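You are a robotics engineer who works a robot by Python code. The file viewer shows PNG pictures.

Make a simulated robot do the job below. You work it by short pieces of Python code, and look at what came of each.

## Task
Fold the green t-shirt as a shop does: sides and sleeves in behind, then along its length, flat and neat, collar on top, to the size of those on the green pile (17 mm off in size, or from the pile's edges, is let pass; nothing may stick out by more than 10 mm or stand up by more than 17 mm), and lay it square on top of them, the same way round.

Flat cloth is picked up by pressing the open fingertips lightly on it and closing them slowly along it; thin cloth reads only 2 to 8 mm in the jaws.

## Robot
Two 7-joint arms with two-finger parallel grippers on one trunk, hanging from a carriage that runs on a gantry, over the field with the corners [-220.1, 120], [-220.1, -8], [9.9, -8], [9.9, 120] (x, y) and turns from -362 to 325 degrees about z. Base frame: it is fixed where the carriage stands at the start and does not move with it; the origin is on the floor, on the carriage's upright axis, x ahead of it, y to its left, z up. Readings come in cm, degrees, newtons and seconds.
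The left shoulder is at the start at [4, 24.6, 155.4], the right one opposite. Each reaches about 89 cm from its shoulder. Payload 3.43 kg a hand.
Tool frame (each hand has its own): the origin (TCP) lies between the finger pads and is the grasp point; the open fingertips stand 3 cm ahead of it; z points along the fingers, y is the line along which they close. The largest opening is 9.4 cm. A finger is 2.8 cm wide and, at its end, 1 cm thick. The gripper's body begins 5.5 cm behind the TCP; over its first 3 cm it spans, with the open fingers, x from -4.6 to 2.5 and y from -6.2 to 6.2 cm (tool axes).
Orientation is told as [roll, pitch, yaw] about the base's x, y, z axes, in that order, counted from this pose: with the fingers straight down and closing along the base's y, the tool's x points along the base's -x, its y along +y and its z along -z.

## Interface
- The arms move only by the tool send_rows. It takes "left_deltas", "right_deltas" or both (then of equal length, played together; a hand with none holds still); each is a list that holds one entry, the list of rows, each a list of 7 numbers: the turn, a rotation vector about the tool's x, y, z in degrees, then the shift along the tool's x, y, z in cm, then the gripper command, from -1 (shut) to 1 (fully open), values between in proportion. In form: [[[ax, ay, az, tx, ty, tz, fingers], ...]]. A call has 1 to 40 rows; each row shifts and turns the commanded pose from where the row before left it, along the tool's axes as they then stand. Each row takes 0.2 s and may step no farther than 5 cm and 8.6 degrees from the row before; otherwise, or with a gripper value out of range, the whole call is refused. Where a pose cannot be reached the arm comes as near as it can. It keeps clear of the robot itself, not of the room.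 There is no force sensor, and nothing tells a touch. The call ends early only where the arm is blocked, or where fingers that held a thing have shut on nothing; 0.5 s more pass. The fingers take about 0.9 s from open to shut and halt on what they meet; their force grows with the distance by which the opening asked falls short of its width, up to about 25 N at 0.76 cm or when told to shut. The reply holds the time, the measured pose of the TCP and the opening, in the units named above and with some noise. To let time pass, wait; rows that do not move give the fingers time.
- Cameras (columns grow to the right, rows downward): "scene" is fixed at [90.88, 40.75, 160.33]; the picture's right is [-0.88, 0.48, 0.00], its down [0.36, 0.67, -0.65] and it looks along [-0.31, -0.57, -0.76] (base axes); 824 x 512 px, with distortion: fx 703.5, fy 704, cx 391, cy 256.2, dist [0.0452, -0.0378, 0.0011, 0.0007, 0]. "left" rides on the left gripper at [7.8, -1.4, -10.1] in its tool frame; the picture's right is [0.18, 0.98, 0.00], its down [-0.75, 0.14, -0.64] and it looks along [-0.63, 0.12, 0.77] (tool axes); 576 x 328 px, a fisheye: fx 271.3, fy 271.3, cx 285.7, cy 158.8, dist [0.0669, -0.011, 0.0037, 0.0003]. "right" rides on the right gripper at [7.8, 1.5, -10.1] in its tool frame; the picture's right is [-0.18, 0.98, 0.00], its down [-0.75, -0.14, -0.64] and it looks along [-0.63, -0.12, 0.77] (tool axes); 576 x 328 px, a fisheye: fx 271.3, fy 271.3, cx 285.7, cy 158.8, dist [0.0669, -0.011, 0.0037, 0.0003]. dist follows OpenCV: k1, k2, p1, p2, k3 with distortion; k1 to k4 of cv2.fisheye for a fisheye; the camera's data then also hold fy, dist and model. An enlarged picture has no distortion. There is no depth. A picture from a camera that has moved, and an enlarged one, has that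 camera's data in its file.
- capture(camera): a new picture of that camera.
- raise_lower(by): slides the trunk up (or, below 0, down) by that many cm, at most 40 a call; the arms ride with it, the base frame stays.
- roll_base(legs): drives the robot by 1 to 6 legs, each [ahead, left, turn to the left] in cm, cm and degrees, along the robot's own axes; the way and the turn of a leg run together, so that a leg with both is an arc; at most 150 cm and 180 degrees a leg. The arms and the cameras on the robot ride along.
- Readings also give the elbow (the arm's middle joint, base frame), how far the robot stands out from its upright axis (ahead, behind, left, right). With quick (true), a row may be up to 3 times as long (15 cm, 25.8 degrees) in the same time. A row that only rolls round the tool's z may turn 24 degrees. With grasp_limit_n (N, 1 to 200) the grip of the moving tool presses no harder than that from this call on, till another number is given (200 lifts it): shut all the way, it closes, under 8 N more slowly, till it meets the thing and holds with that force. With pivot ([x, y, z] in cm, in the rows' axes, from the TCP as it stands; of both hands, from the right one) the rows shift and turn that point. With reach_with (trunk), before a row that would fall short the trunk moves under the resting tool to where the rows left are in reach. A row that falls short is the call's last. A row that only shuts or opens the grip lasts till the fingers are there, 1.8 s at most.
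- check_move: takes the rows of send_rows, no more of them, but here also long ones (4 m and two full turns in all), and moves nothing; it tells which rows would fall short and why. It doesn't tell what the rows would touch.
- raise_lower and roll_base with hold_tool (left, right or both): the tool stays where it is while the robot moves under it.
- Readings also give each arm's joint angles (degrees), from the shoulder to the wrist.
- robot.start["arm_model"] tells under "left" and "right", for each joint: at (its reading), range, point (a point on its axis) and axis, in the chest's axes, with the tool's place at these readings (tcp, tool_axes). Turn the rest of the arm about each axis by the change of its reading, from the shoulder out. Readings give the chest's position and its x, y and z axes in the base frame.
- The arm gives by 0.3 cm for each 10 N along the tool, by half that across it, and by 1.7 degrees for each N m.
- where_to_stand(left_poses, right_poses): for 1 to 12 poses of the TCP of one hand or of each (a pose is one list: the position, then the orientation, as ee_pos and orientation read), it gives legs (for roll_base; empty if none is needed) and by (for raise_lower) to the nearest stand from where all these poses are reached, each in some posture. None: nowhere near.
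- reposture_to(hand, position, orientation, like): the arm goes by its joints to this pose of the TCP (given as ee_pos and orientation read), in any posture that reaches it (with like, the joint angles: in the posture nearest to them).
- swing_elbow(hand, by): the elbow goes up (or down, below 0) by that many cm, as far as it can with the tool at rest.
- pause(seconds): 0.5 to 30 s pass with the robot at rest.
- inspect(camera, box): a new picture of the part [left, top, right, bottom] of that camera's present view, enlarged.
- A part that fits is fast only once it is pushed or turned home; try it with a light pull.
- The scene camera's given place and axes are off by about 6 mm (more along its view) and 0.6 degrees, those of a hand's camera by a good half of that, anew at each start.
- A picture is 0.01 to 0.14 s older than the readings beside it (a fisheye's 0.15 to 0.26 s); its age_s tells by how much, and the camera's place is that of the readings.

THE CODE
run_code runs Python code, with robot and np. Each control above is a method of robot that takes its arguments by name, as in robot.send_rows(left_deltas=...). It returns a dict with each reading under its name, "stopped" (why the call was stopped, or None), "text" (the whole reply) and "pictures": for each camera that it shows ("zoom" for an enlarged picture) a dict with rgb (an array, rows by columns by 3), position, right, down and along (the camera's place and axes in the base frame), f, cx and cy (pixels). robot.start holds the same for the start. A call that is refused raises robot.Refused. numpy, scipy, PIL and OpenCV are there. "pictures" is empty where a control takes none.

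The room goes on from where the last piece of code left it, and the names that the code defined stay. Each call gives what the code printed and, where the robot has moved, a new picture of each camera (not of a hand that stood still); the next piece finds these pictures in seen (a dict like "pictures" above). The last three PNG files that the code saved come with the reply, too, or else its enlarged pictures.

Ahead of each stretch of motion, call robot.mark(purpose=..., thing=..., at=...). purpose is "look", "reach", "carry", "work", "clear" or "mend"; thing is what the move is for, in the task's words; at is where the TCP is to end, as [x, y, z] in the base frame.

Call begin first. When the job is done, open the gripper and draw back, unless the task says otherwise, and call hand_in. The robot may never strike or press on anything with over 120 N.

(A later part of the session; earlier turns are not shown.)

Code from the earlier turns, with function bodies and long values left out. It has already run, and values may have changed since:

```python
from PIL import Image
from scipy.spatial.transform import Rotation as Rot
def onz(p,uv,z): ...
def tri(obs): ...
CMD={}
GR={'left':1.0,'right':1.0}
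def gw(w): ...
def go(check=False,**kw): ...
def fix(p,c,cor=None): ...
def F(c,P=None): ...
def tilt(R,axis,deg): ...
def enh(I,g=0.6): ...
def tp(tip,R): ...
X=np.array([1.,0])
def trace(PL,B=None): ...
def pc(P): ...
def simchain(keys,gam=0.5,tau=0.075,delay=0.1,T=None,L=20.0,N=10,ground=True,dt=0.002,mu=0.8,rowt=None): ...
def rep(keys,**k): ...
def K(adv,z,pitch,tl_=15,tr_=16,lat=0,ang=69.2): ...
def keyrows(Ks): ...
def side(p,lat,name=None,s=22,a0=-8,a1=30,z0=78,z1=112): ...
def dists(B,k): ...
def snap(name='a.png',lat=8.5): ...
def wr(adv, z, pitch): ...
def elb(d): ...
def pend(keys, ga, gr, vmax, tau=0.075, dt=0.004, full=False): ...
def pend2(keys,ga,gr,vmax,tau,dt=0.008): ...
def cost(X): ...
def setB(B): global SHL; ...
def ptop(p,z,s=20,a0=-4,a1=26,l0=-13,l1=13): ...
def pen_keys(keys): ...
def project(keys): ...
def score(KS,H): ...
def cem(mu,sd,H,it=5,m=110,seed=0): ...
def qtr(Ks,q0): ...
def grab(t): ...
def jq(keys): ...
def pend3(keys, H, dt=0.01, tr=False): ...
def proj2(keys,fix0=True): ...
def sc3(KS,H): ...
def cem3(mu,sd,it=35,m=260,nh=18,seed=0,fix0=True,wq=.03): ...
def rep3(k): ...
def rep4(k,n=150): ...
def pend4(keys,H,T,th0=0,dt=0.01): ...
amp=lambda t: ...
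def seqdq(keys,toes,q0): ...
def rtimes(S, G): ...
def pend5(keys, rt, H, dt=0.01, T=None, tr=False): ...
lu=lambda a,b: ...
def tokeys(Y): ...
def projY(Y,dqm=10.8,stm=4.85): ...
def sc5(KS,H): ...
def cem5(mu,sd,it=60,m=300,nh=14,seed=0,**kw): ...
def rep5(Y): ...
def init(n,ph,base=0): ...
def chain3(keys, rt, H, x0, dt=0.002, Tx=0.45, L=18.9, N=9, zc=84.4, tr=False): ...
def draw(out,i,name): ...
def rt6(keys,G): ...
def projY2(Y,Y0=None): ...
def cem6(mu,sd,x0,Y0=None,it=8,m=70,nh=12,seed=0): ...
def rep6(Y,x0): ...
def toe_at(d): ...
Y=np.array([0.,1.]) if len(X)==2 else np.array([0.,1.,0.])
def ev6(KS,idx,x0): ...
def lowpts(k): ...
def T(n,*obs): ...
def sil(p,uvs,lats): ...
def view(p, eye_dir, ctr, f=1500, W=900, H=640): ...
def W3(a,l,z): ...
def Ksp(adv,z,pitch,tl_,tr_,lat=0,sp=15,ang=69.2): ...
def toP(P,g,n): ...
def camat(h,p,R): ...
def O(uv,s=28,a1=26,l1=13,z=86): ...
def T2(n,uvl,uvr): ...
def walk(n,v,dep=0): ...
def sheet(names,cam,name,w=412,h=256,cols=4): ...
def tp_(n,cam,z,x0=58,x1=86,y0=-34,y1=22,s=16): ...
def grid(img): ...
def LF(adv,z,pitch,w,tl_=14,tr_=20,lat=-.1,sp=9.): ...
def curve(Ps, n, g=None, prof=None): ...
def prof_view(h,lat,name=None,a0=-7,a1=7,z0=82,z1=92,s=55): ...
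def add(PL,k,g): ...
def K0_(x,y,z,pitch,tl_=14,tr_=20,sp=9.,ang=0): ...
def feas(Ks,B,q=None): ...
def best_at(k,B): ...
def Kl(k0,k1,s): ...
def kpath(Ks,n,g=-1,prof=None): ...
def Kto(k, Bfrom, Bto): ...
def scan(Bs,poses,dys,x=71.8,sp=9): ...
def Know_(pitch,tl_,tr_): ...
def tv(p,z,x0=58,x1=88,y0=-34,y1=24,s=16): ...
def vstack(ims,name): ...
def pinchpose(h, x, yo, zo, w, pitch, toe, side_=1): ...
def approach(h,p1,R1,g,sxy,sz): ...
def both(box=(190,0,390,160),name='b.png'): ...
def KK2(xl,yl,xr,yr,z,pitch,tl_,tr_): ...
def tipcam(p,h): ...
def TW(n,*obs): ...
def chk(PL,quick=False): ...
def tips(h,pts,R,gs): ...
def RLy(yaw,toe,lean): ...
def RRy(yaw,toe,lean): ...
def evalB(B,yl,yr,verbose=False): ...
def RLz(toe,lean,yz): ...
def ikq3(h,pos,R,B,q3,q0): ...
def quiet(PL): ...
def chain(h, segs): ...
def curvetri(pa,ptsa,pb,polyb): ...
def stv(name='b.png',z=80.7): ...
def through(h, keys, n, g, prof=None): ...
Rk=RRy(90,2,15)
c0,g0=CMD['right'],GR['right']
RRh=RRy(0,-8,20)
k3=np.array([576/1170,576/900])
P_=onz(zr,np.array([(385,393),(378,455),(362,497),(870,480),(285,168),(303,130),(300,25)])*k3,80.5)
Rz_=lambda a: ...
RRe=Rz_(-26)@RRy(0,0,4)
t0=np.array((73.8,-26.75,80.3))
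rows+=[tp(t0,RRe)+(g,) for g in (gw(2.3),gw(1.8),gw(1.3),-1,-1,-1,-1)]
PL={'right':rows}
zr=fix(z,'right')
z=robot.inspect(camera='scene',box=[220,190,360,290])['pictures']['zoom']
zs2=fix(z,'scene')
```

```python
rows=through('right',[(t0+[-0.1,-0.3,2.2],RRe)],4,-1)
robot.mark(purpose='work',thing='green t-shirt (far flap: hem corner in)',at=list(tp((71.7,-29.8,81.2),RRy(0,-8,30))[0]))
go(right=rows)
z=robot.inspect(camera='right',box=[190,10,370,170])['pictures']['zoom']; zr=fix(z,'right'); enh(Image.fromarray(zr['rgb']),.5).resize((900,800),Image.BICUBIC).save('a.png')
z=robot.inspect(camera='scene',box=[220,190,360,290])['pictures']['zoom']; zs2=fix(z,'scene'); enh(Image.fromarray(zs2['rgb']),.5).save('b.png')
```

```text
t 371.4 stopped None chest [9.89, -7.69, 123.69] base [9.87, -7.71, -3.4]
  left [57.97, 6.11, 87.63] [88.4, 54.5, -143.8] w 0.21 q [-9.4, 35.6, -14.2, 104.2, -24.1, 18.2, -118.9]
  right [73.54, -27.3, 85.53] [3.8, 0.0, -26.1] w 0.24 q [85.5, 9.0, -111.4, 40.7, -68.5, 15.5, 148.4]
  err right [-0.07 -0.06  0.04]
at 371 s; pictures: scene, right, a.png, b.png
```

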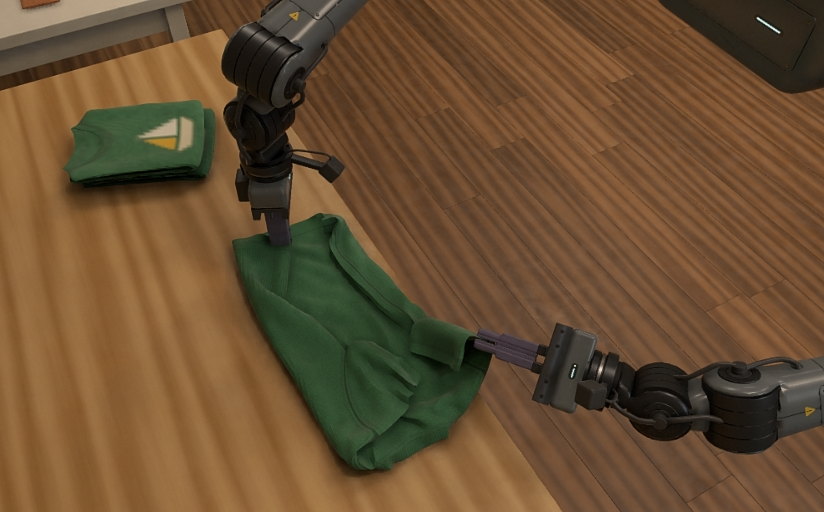

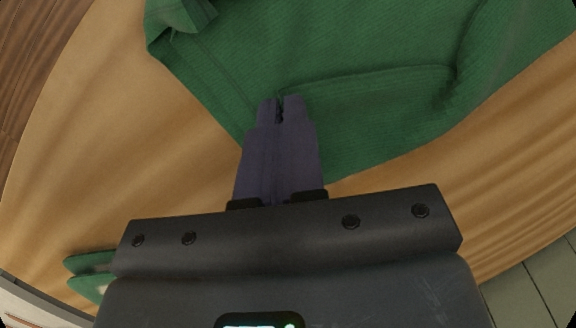

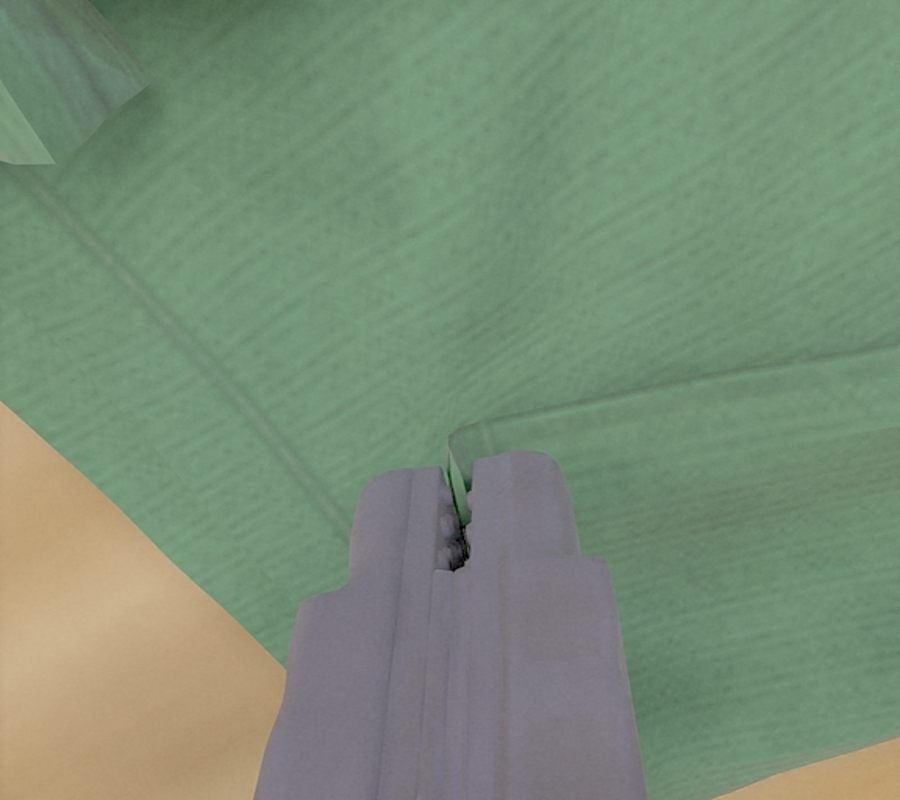

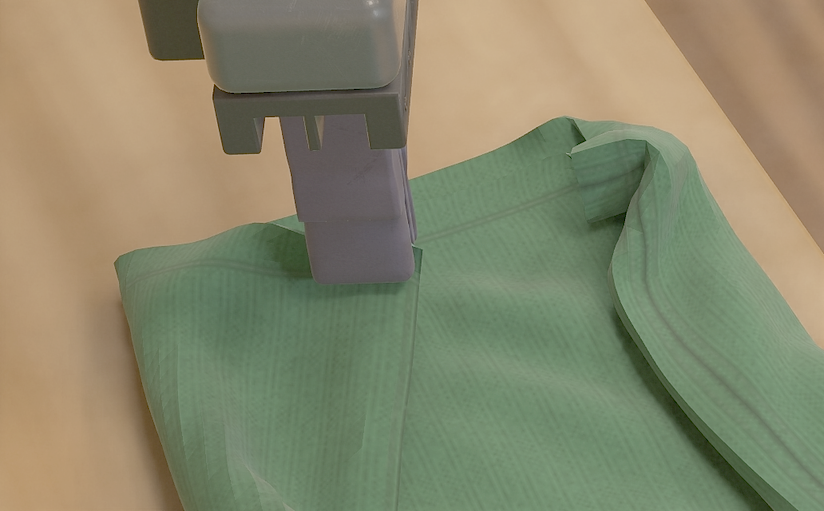

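```python
RRh=RRy(0,-5,32)
rows=through('right',[((72.6,-28.8,85.6),Rz_(-15)@RRy(0,-3,12)),((71.5,-30.5,85.0),Rz_(-3)@RRy(0,-5,24)),((72.0,-30.8,82.4),RRh)],11,-1)
PL={'right':rows}
if chk(PL): go(**PL)
zs=stv()
```

```text
every row is in reach {'right': (1.2, 6.2)}
t 373.9 stopped None chest [9.88, -7.68, 123.69] base [9.87, -7.71, -3.4]
  left [57.96, 6.11, 87.62] [88.4, 54.5, -143.8] w 0.21 q [-9.4, 35.6, -14.2, 104.2, -24.1, 18.2, -118.9]
  right [71.64, -32.43, 84.96] [32.1, -4.1, -2.8] w 0.24 q [80.5, 31.9, -103.8, 55.5, -50.9, 30.7, 119.5]
  err right [-0.1  -0.05  0.03]
at 374 s; pictures: scene, right, b.png
```

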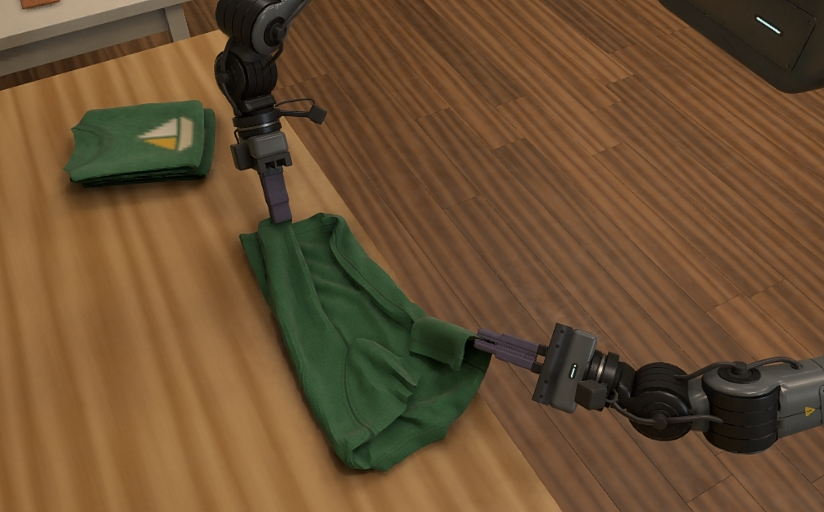

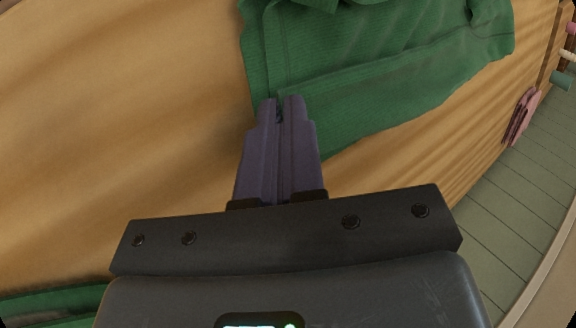

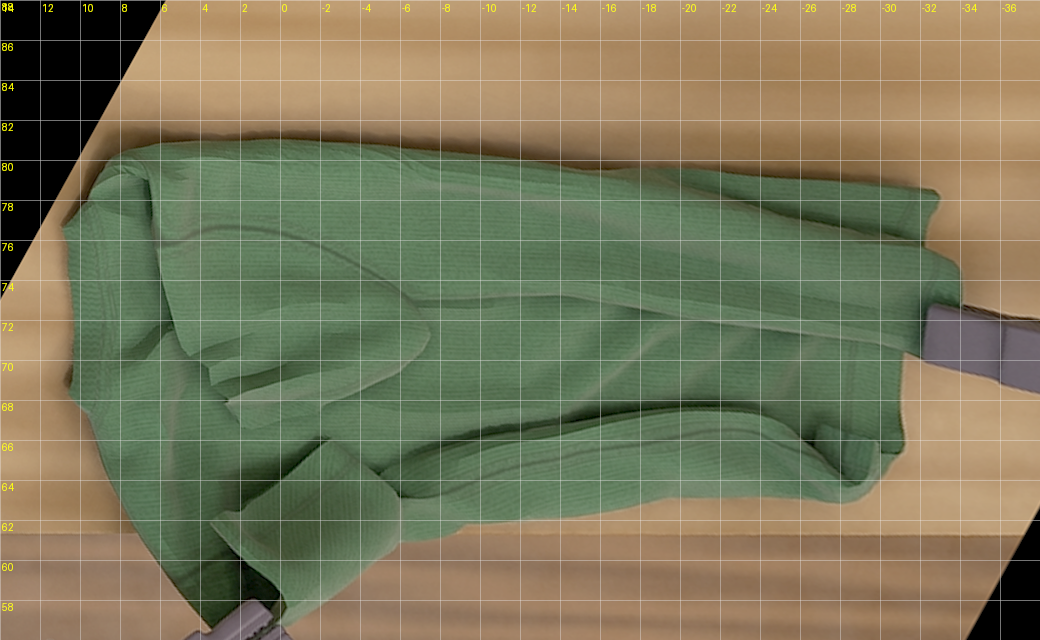

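```python
z=robot.inspect(camera='scene',box=[215,195,435,395])['pictures']['zoom']; zs2=fix(z,'scene'); enh(Image.fromarray(zs2['rgb']),.5).resize((1236,767),Image.BICUBIC).save('b.png')
z=robot.inspect(camera='right',box=[230,0,530,180])['pictures']['zoom']; zr=fix(z,'right'); enh(Image.fromarray(zr['rgb']),.5).resize((1200,720),Image.BICUBIC).save('a.png')
z=robot.inspect(camera='left',box=[60,0,340,160])['pictures']['zoom']; zl=fix(z,'left'); enh(Image.fromarray(zl['rgb']),.45).resize((1260,720),Image.BICUBIC).save('c.png')
```

```text
at 374 s; pictures: b.png, a.png, c.png
```

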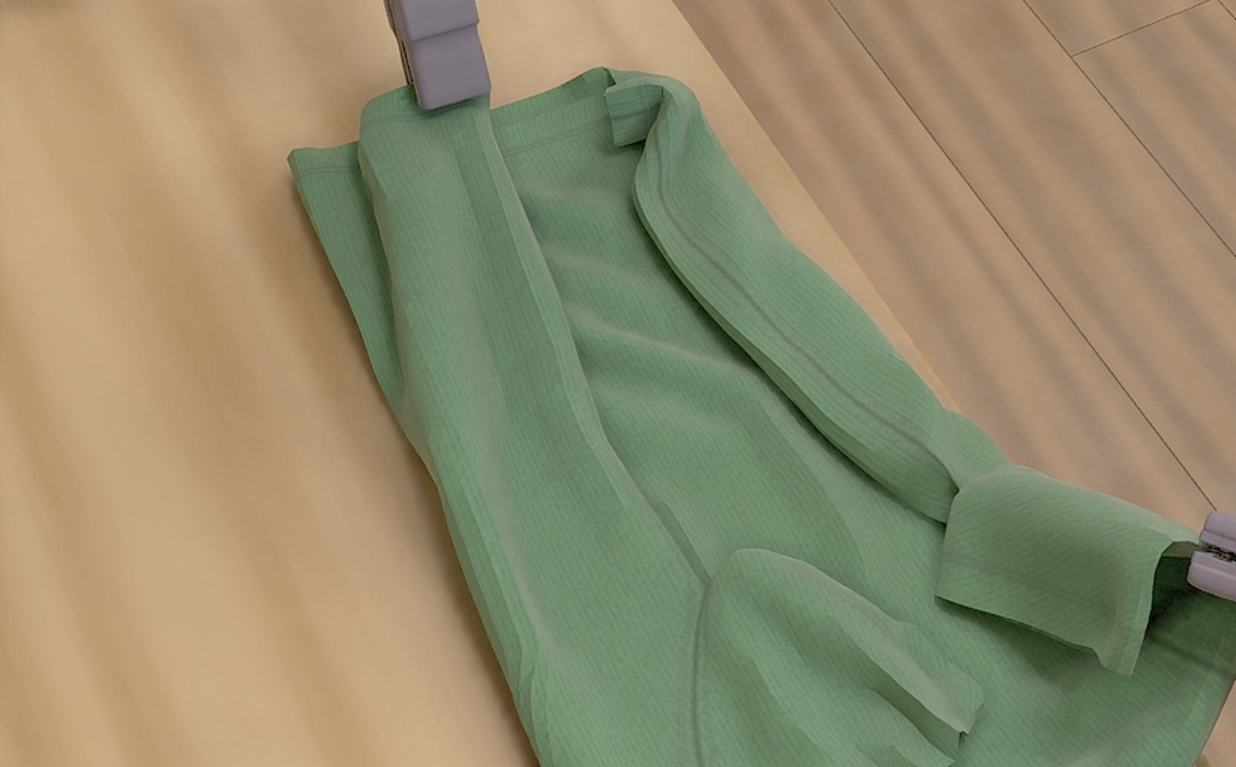

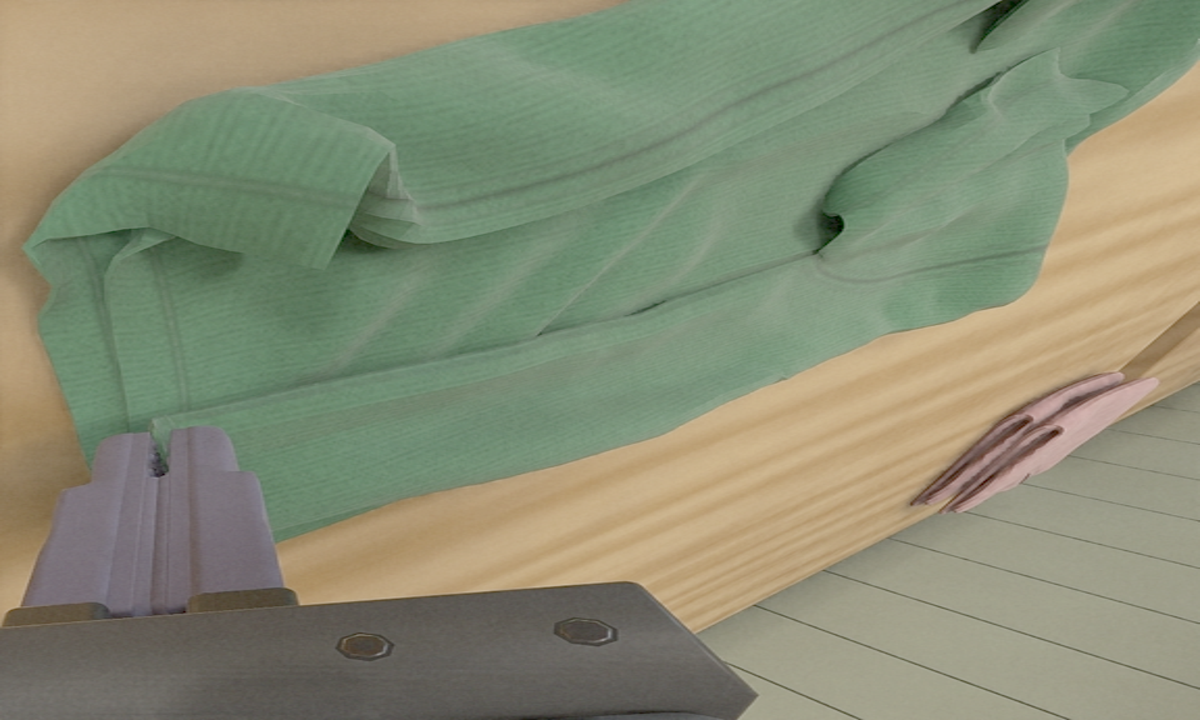

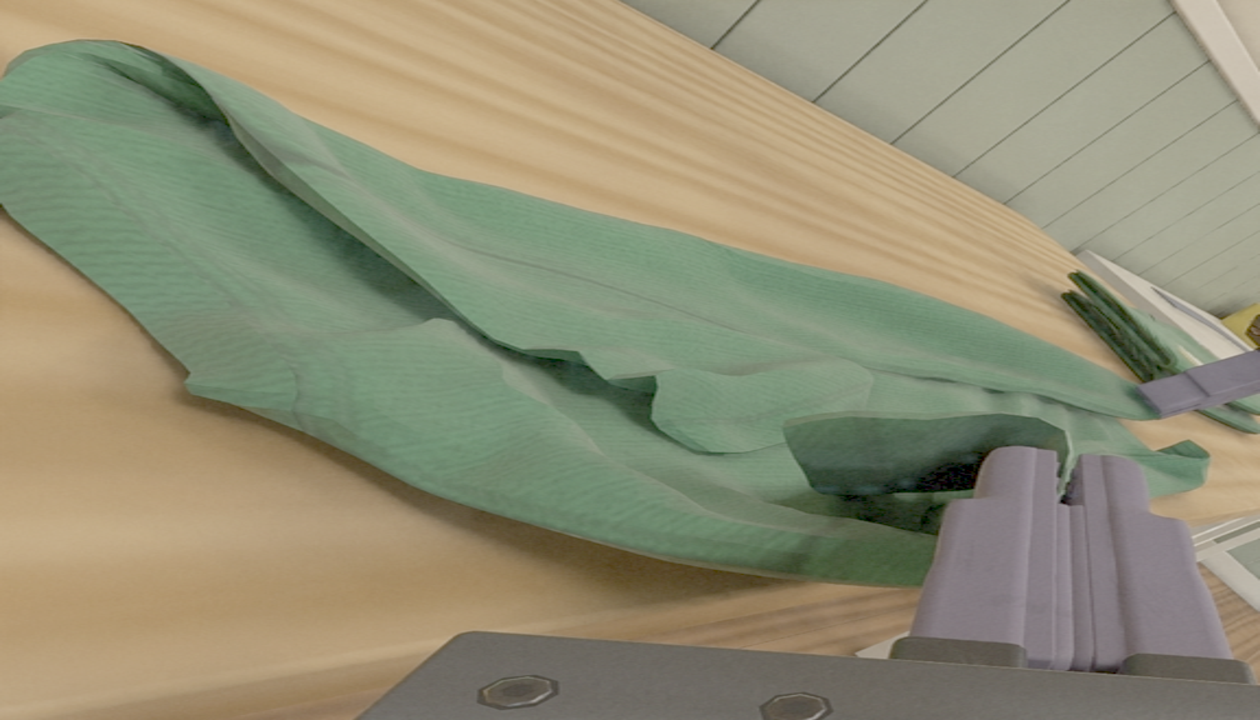

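```python
rows=through('right',[((75,-30.3,85.6),RRh),((78.5,-29.8,87.0),RRh),((80.2,-30,85.0),RRh),((77.5,-30.4,83.0),RRh),((73.0,-30.8,82.0),RRh)],16,-1)
PL={'right':rows}
robot.mark(purpose='mend',thing='green t-shirt (slack in the far flap)',at=list(rows[-1][0]))
if chk(PL): go(**PL)
z=robot.inspect(camera='scene',box=[215,195,435,395])['pictures']['zoom']; zs2=fix(z,'scene'); enh(Image.fromarray(zs2['rgb']),.5).resize((1236,767),Image.BICUBIC).save('a.png')
zs=stv()
```

```text
every row is in reach {'right': (1.6, 0.0)}
t 377.5 stopped None chest [9.88, -7.68, 123.69] base [9.87, -7.71, -3.4]
  left [57.97, 6.12, 87.62] [88.4, 54.5, -143.9] w 0.21 q [-9.4, 35.6, -14.2, 104.2, -24.1, 18.2, -118.9]
  right [72.73, -32.44, 84.56] [32.0, -4.2, -2.8] w 0.24 q [81.5, 29.1, -108.2, 51.5, -48.0, 34.4, 120.8]
  err right [-0.01 -0.06  0.03]
at 377 s; pictures: scene, right, a.png, b.png
```

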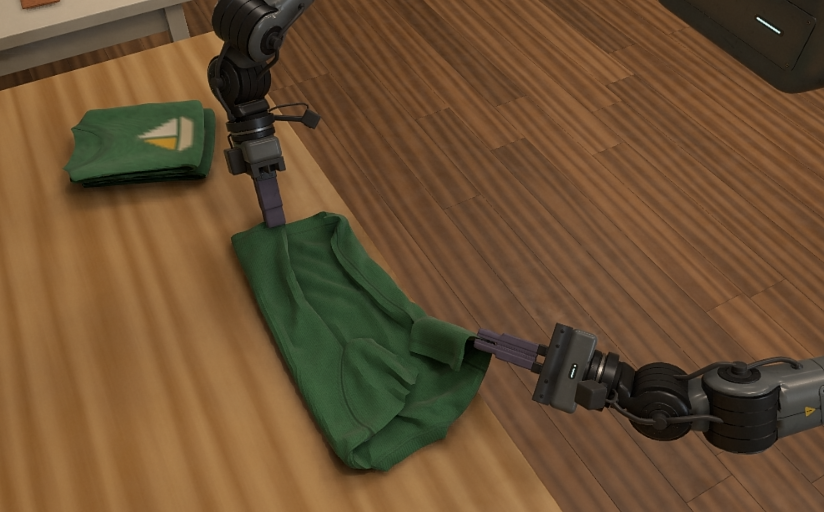

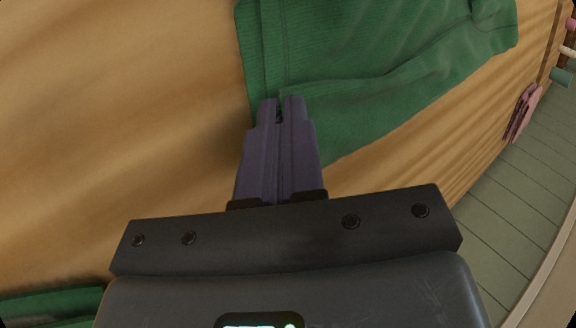

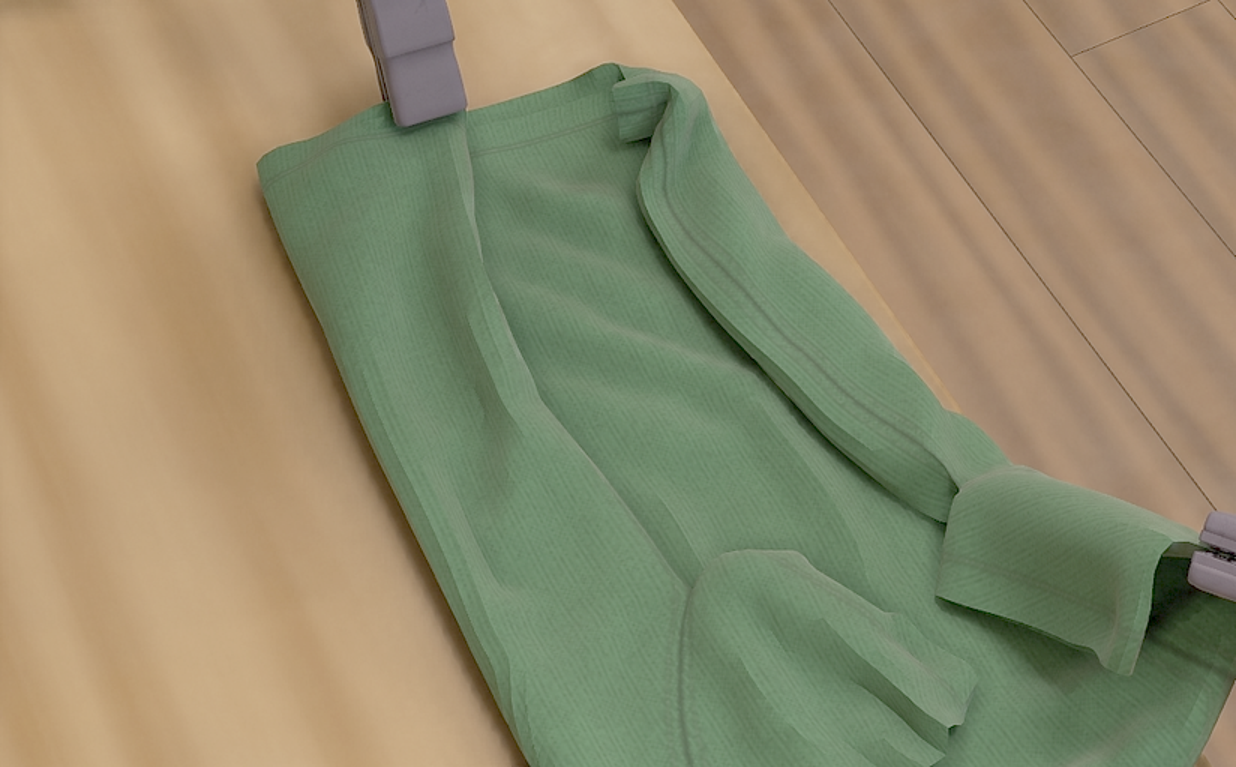

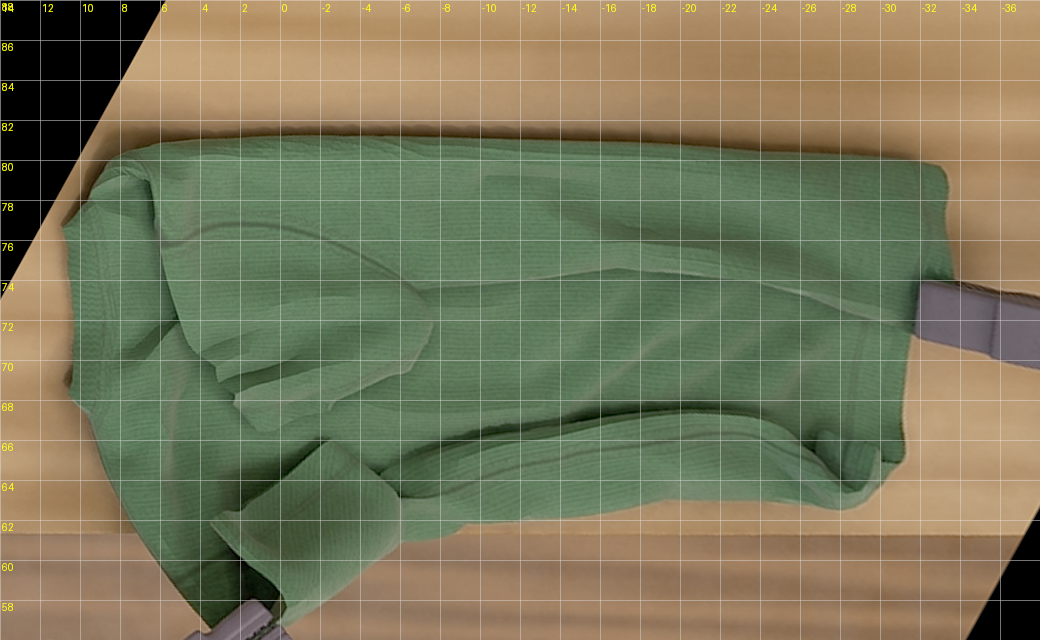

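```python
t0=np.array((72.3,-30.5,81.3))
rows=through('right',[(t0,RRh)],3,-1)
rows+=[tp(t0,RRh)+(gw(1.5),),tp(t0+[0,0,.1],RRh)+(gw(1.5),),tp(t0+[0,0,.25],RRh)+(gw(1.5),),tp(t0+[0,-.1,.3],RRh)+(gw(1.5),)]
c0,g0=CMD['right'],GR['right']; CMD['right']=rows[-1][:2]; GR['right']=rows[-1][2]
RRn=RRy(0,-8,38)
rows+=through('right',[((72.2,-32.4,82.4),RRh),((70,-33.3,85),RRy(0,-7,35)),((66.5,-31.8,85.8),RRn)],9,gw(2.6))
CMD['right'],GR['right']=c0,g0
PL={'right':rows}
robot.mark(purpose='reach',thing='green t-shirt (near flap hem corner)',at=list(rows[-1][0]))
if chk(PL): go(**PL)
z=robot.inspect(camera='scene',box=[270,185,390,275])['pictures']['zoom']; zs2=fix(z,'scene'); enh(Image.fromarray(zs2['rgb']),.5).save('a.png')
z=robot.inspect(camera='right',box=[230,10,400,180])['pictures']['zoom']; zr2=fix(z,'right'); enh(Image.fromarray(zr2['rgb']),.5).resize((1152,1152),Image.BICUBIC).save('c.png')
zs=stv()
```

```text
every row is in reach {'right': (1.4, 1.6)}
t 381.5 stopped None chest [9.88, -7.69, 123.65] base [9.87, -7.71, -3.4]
  left [57.97, 6.11, 87.62] [88.4, 54.5, -143.9] w 0.21 q [-9.4, 35.6, -14.2, 104.2, -24.1, 18.2, -118.8]
  right [65.99, -33.74, 88.12] [38.2, -6.4, -5.0] w 2.64 q [80.5, 48.9, -100.4, 79.6, -44.7, 25.6, 125.9]
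  err right [-0.09 -0.11 -0.02]
at 382 s; pictures: scene, right, a.png, c.png, b.png
```

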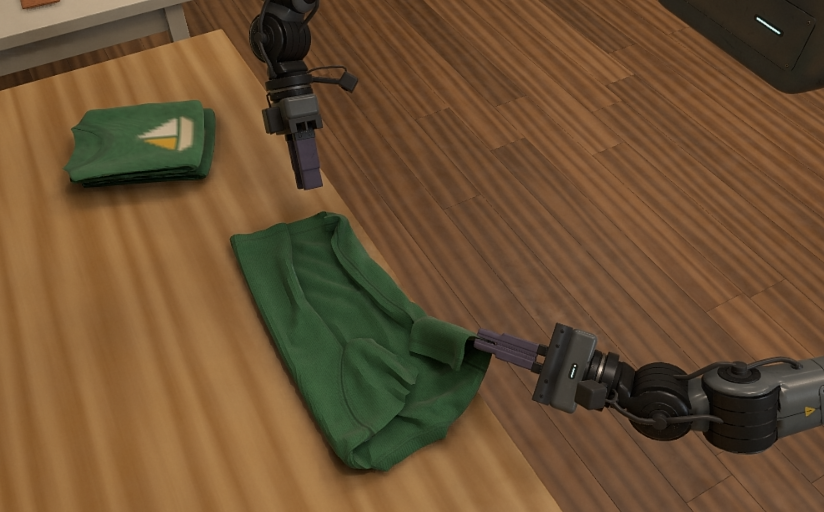

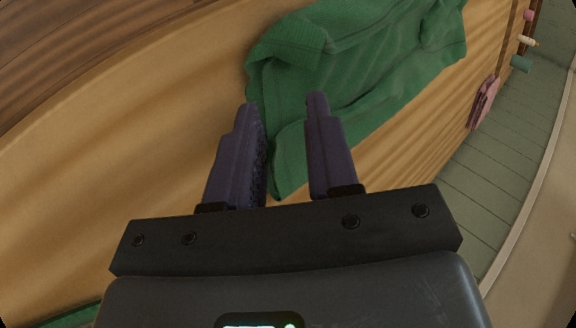

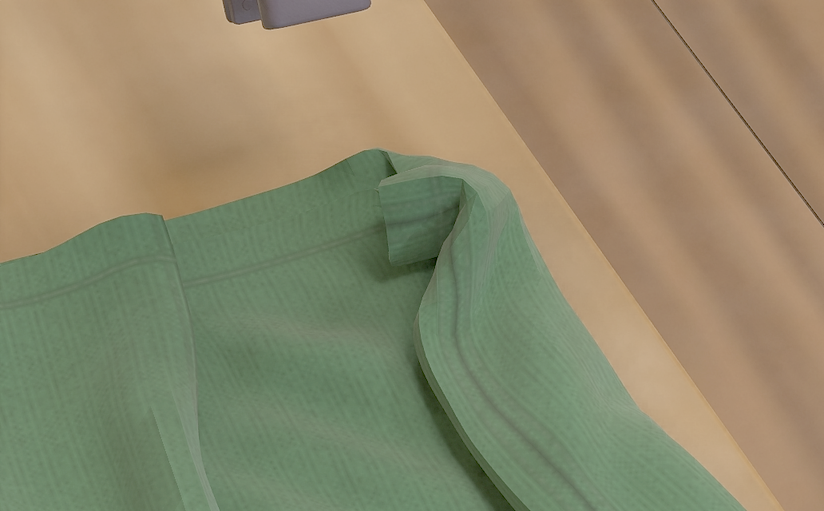

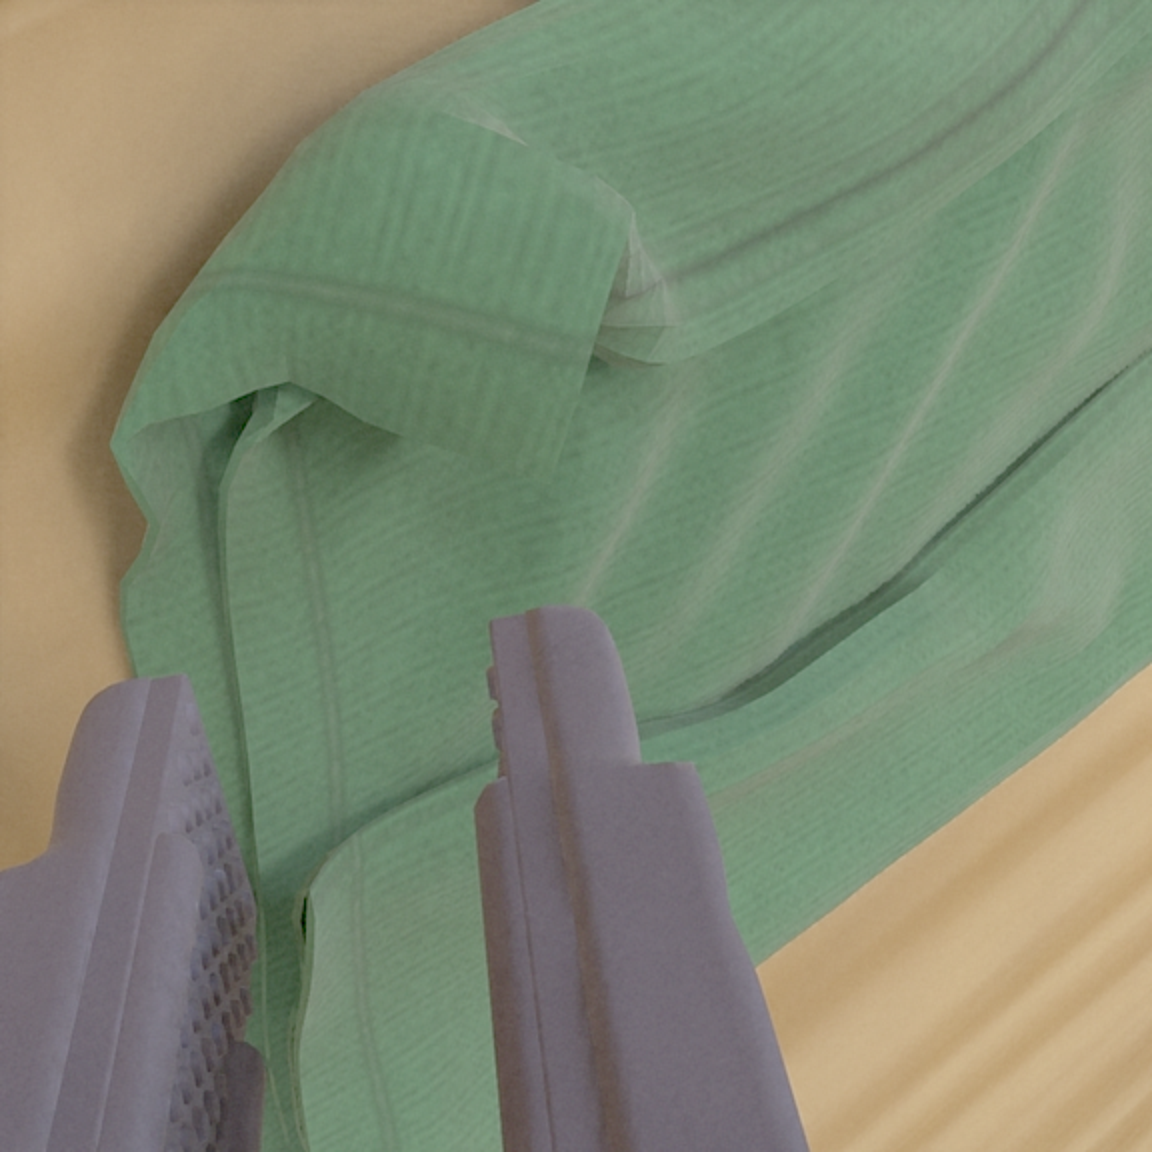

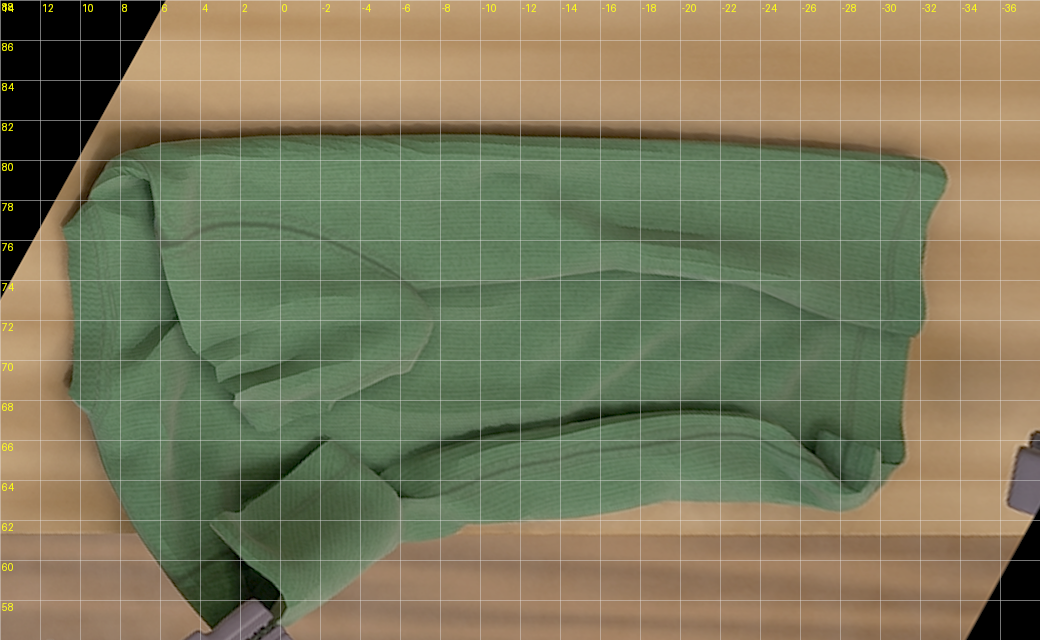

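```python
for n,a,b in (('corner',(550,482),(390,263)),('hem kink',(290,383),(379,187)),('fold corner',(112,445),(383,150)),('stitch@seam',(590,350),(432,256)),('stitch@top',(205,275),(440,172))):
    print(n,*tri([(zr2,np.array(a)/2),(zs2,b)]))
curvetri(zr2,[np.array(p)/2 for p in [(400,435),(480,462)]],zs2,[(379,187),(385,225),(390,263)])
curvetri(zr2,[np.array(p)/2 for p in [(665,360),(760,330),(900,240)]],zs2,[(440,260),(425,290),(416,320),(420,365),(445,410),(470,455),(505,510)])
print('far flap edge'); curvetri(zr2,[np.array(p)/2 for p in [(720,705),(850,630),(930,570)]],zs2,[(165,220),(180,275),(192,330),(197,400),(200,450),(218,510)])
```

```text
corner [ 67.17 -26.07  82.17] [0.34, 0.34]
hem kink [ 65.4  -29.14  81.19] [0.31, 0.31]
fold corner [ 64.87 -31.09  80.68] [0.11, 0.11]
stitch@seam [ 65.96 -25.44  82.34] [0.1, 0.1]
stitch@top [ 63.78 -29.46  80.71] [0.0, 0.0]
[200.  217.5] [ 66.13 -27.97  81.65] [0.0, 0.0] [383. 214.]
[240. 231.] [ 66.25 -27.73  82.8 ] [0.0, 0.0] [380. 192.]
[332.5 180. ] [ 66.86 -24.08  82.18] [0.0, 0.0] [420. 306.]
[380. 165.] [ 67.65 -21.71  81.65] [0.0, 0.0] [434. 390.]
[450. 120.] [ 67.75 -18.57  81.51] [0.0, 0.0] [484. 477.]
far flap edge
[360.  352.5] [ 73.83 -22.45  81.34] [0.0, 0.0] [205. 468.]
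[425. 315.] [ 73.94 -20.16  82.03] [0.44, 0.44] [218. 510.]
[465. 285.] [ 73.67 -19.23  82.76] [0.98, 0.98] [218. 510.]
at 382 s; pictures: none, as the robot has not moved
```

```python
RRg=Rz_(-18)@RRy(0,0,0); tg=np.array((66.25,-27.55,81.65))
def seq(h,*parts):
    c0,g0=CMD[h],GR[h]; out=[]
    for f in parts:
        r=f(); out+=r; CMD[h]=r[-1][:2]; GR[h]=r[-1][2]
    CMD[h],GR[h]=c0,g0; return out
for yf in (-85,-70,-55):
    Rf=tilt(Rz_(yf)@RRy(0,0,0),X,12)
    rows=seq('right',lambda:through('right',[(tg+[0,-0.6,3],tilt(RRg,X,4)),(tg,RRg)],9,gw(3.9)),
      lambda:through('right',[((66.6,-29,85),Rz_(-18+(yf+18)*.4)@RRy(0,0,4)),((69.5,-30.8,85.2),tilt(Rz_(-18+(yf+18)*.85)@RRy(0,0,0),X,10)),((72.2,-31.2,82),Rf)],14,-1))
    print(yf,quiet({'right':rows}))
```

```text
-85 right hand would fall short: row 15, 16, 17, 18, 19, 20, 21, 22, 23 (row 15: joint 5, 7 at its end (1 is at the shoulder); short b
-70 right hand would fall short: row 17, 18, 19, 20 (row 17: joint 5, 7 at its end (1 is at the shoulder); short by 0.3 cm and 3.0 deg
-55 every row is in reach
at 382 s; pictures: scene
```

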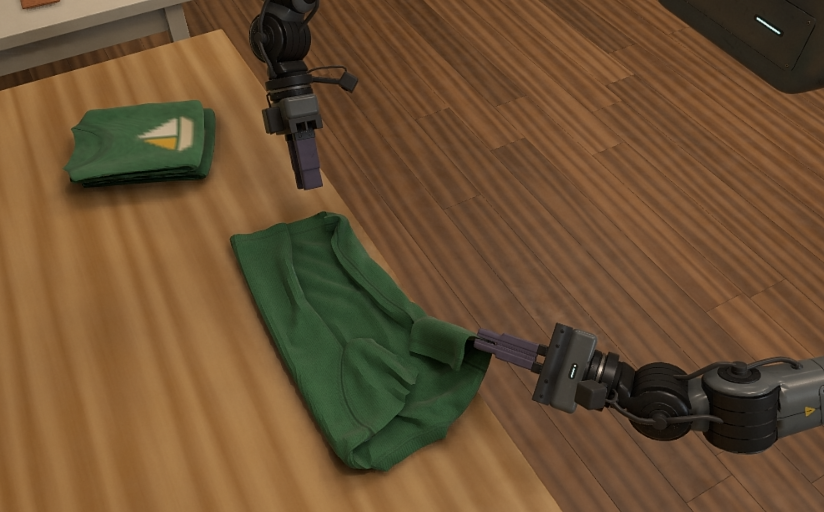

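```python
RRg=Rz_(-10)@RRy(0,0,0)
def Rfin(yf,lean,toe): return tilt(tilt(Rz_(yf)@RRy(0,0,0),Y,toe),X,lean)
for yf,lean,toe in ((-75,25,-10),(-70,25,0),(-65,22,-8),(-75,30,-20)):
    rows=seq('right',lambda:through('right',[(tg+[0,-0.6,3],tilt(RRg,X,4)),(tg,RRg)],9,gw(3.9)),
      lambda:through('right',[((66.6,-29,85),Rfin(-10+(yf+10)*.35,lean*.6,toe*.6)),((69.5,-30.8,85.2),Rfin(-10+(yf+10)*.8,lean,toe)),((72.2,-31.2,82),Rfin(yf,lean,toe))],14,-1))
    print(yf,lean,toe,quiet({'right':rows}))
```

```text
-75 25 -10 every row is in reach
-70 25 0 every row is in reach
-65 22 -8 every row is in reach
-75 30 -20 every row is in reach
at 382 s; pictures: scene
```

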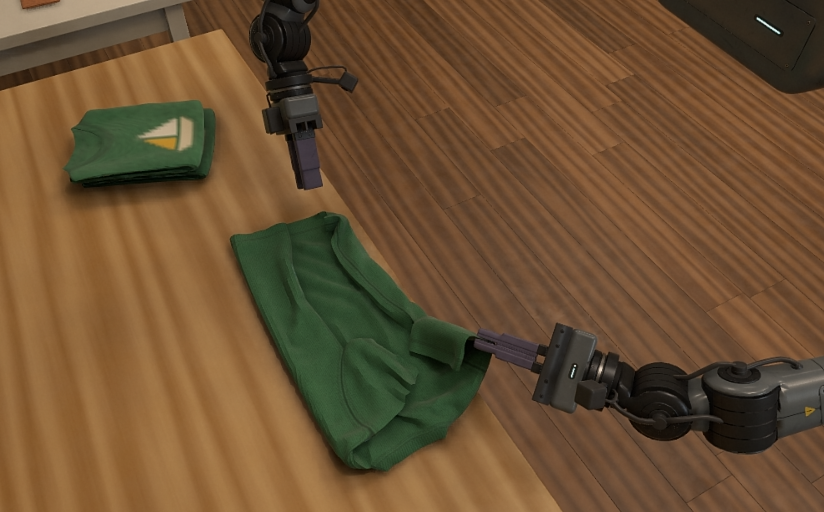

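```python
rows=through('right',[(tg+[0,-0.5,2.8],tilt(RRg,X,4)),(tg,RRg)],10,gw(3.9))
PL={'right':rows}
robot.mark(purpose='reach',thing='green t-shirt (near flap hem corner)',at=list(rows[-1][0]))
if chk(PL): go(**PL)
z=robot.inspect(camera='scene',box=[270,185,390,275])['pictures']['zoom']; zs2=fix(z,'scene'); enh(Image.fromarray(zs2['rgb']),.5).save('a.png')
z=robot.inspect(camera='right',box=[200,10,370,180])['pictures']['zoom']; zr2=fix(z,'right'); enh(Image.fromarray(zr2['rgb']),.5).resize((900,900),Image.BICUBIC).save('c.png')
```

```text
every row is in reach {'right': (1.3, 7.5)}
t 384.3 stopped None chest [9.88, -7.68, 123.75] base [9.87, -7.71, -3.4]
  left [57.97, 6.12, 87.62] [88.4, 54.5, -143.8] w 0.21 q [-9.4, 35.6, -14.3, 104.0, -24.1, 18.3, -118.9]
  right [66.19, -27.65, 84.63] [0.0, 0.0, -10.1] w 3.84 q [87.2, 20.8, -110.1, 69.0, -69.3, 4.9, 146.5]
  err right [-0.06 -0.1  -0.02]
at 384 s; pictures: scene, right, a.png, c.png
```

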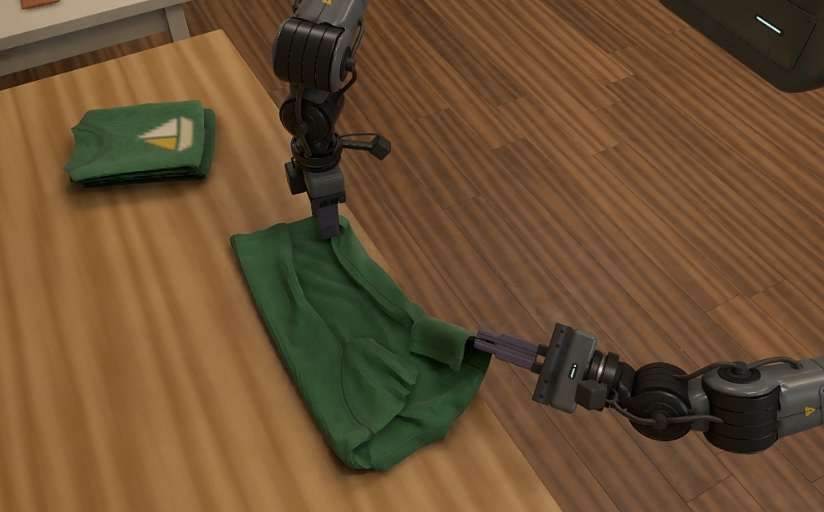

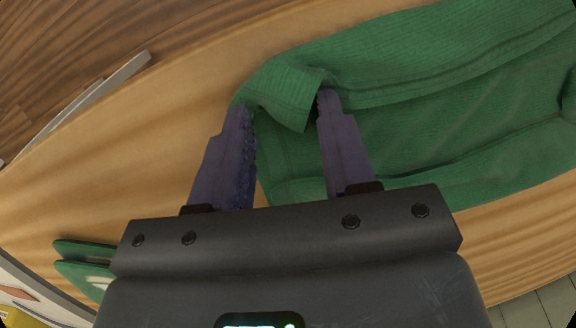

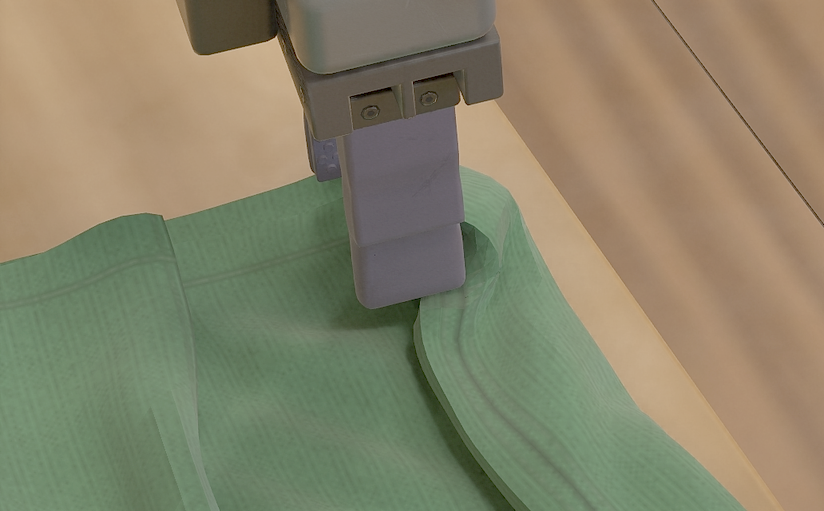

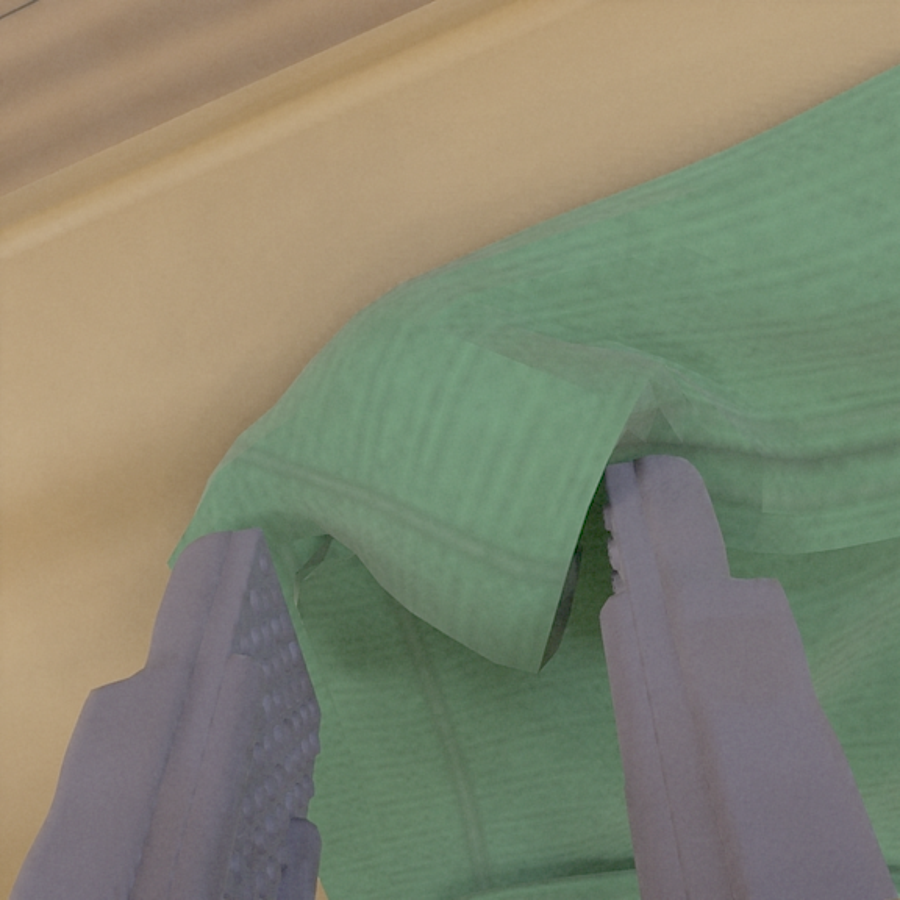

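```python
p0,R_=CMD['right']
go(right=[(p0,R_,g) for g in (gw(3.2),gw(2.5),gw(1.8),gw(1.2),-1,-1,-1,-1)])
z=robot.inspect(camera='scene',box=[270,185,390,275])['pictures']['zoom']; zs2=fix(z,'scene'); enh(Image.fromarray(zs2['rgb']),.5).save('a.png')
z=robot.inspect(camera='right',box=[200,10,370,180])['pictures']['zoom']; zr2=fix(z,'right'); enh(Image.fromarray(zr2['rgb']),.5).resize((900,900),Image.BICUBIC).save('c.png')
```

```text
t 391.8 stopped None chest [9.89, -7.69, 123.75] base [9.87, -7.71, -3.4]
  left [57.97, 6.11, 87.62] [88.4, 54.5, -143.8] w 0.21 q [-9.4, 35.6, -14.3, 104.0, -24.1, 18.3, -118.9]
  right [66.21, -27.65, 84.66] [0.0, 0.0, -10.1] w 0.39 q [87.3, 20.8, -110.1, 69.0, -69.3, 4.9, 146.5]
  err right [-0.04 -0.1   0.01]
at 392 s; pictures: scene, right, a.png, c.png
```

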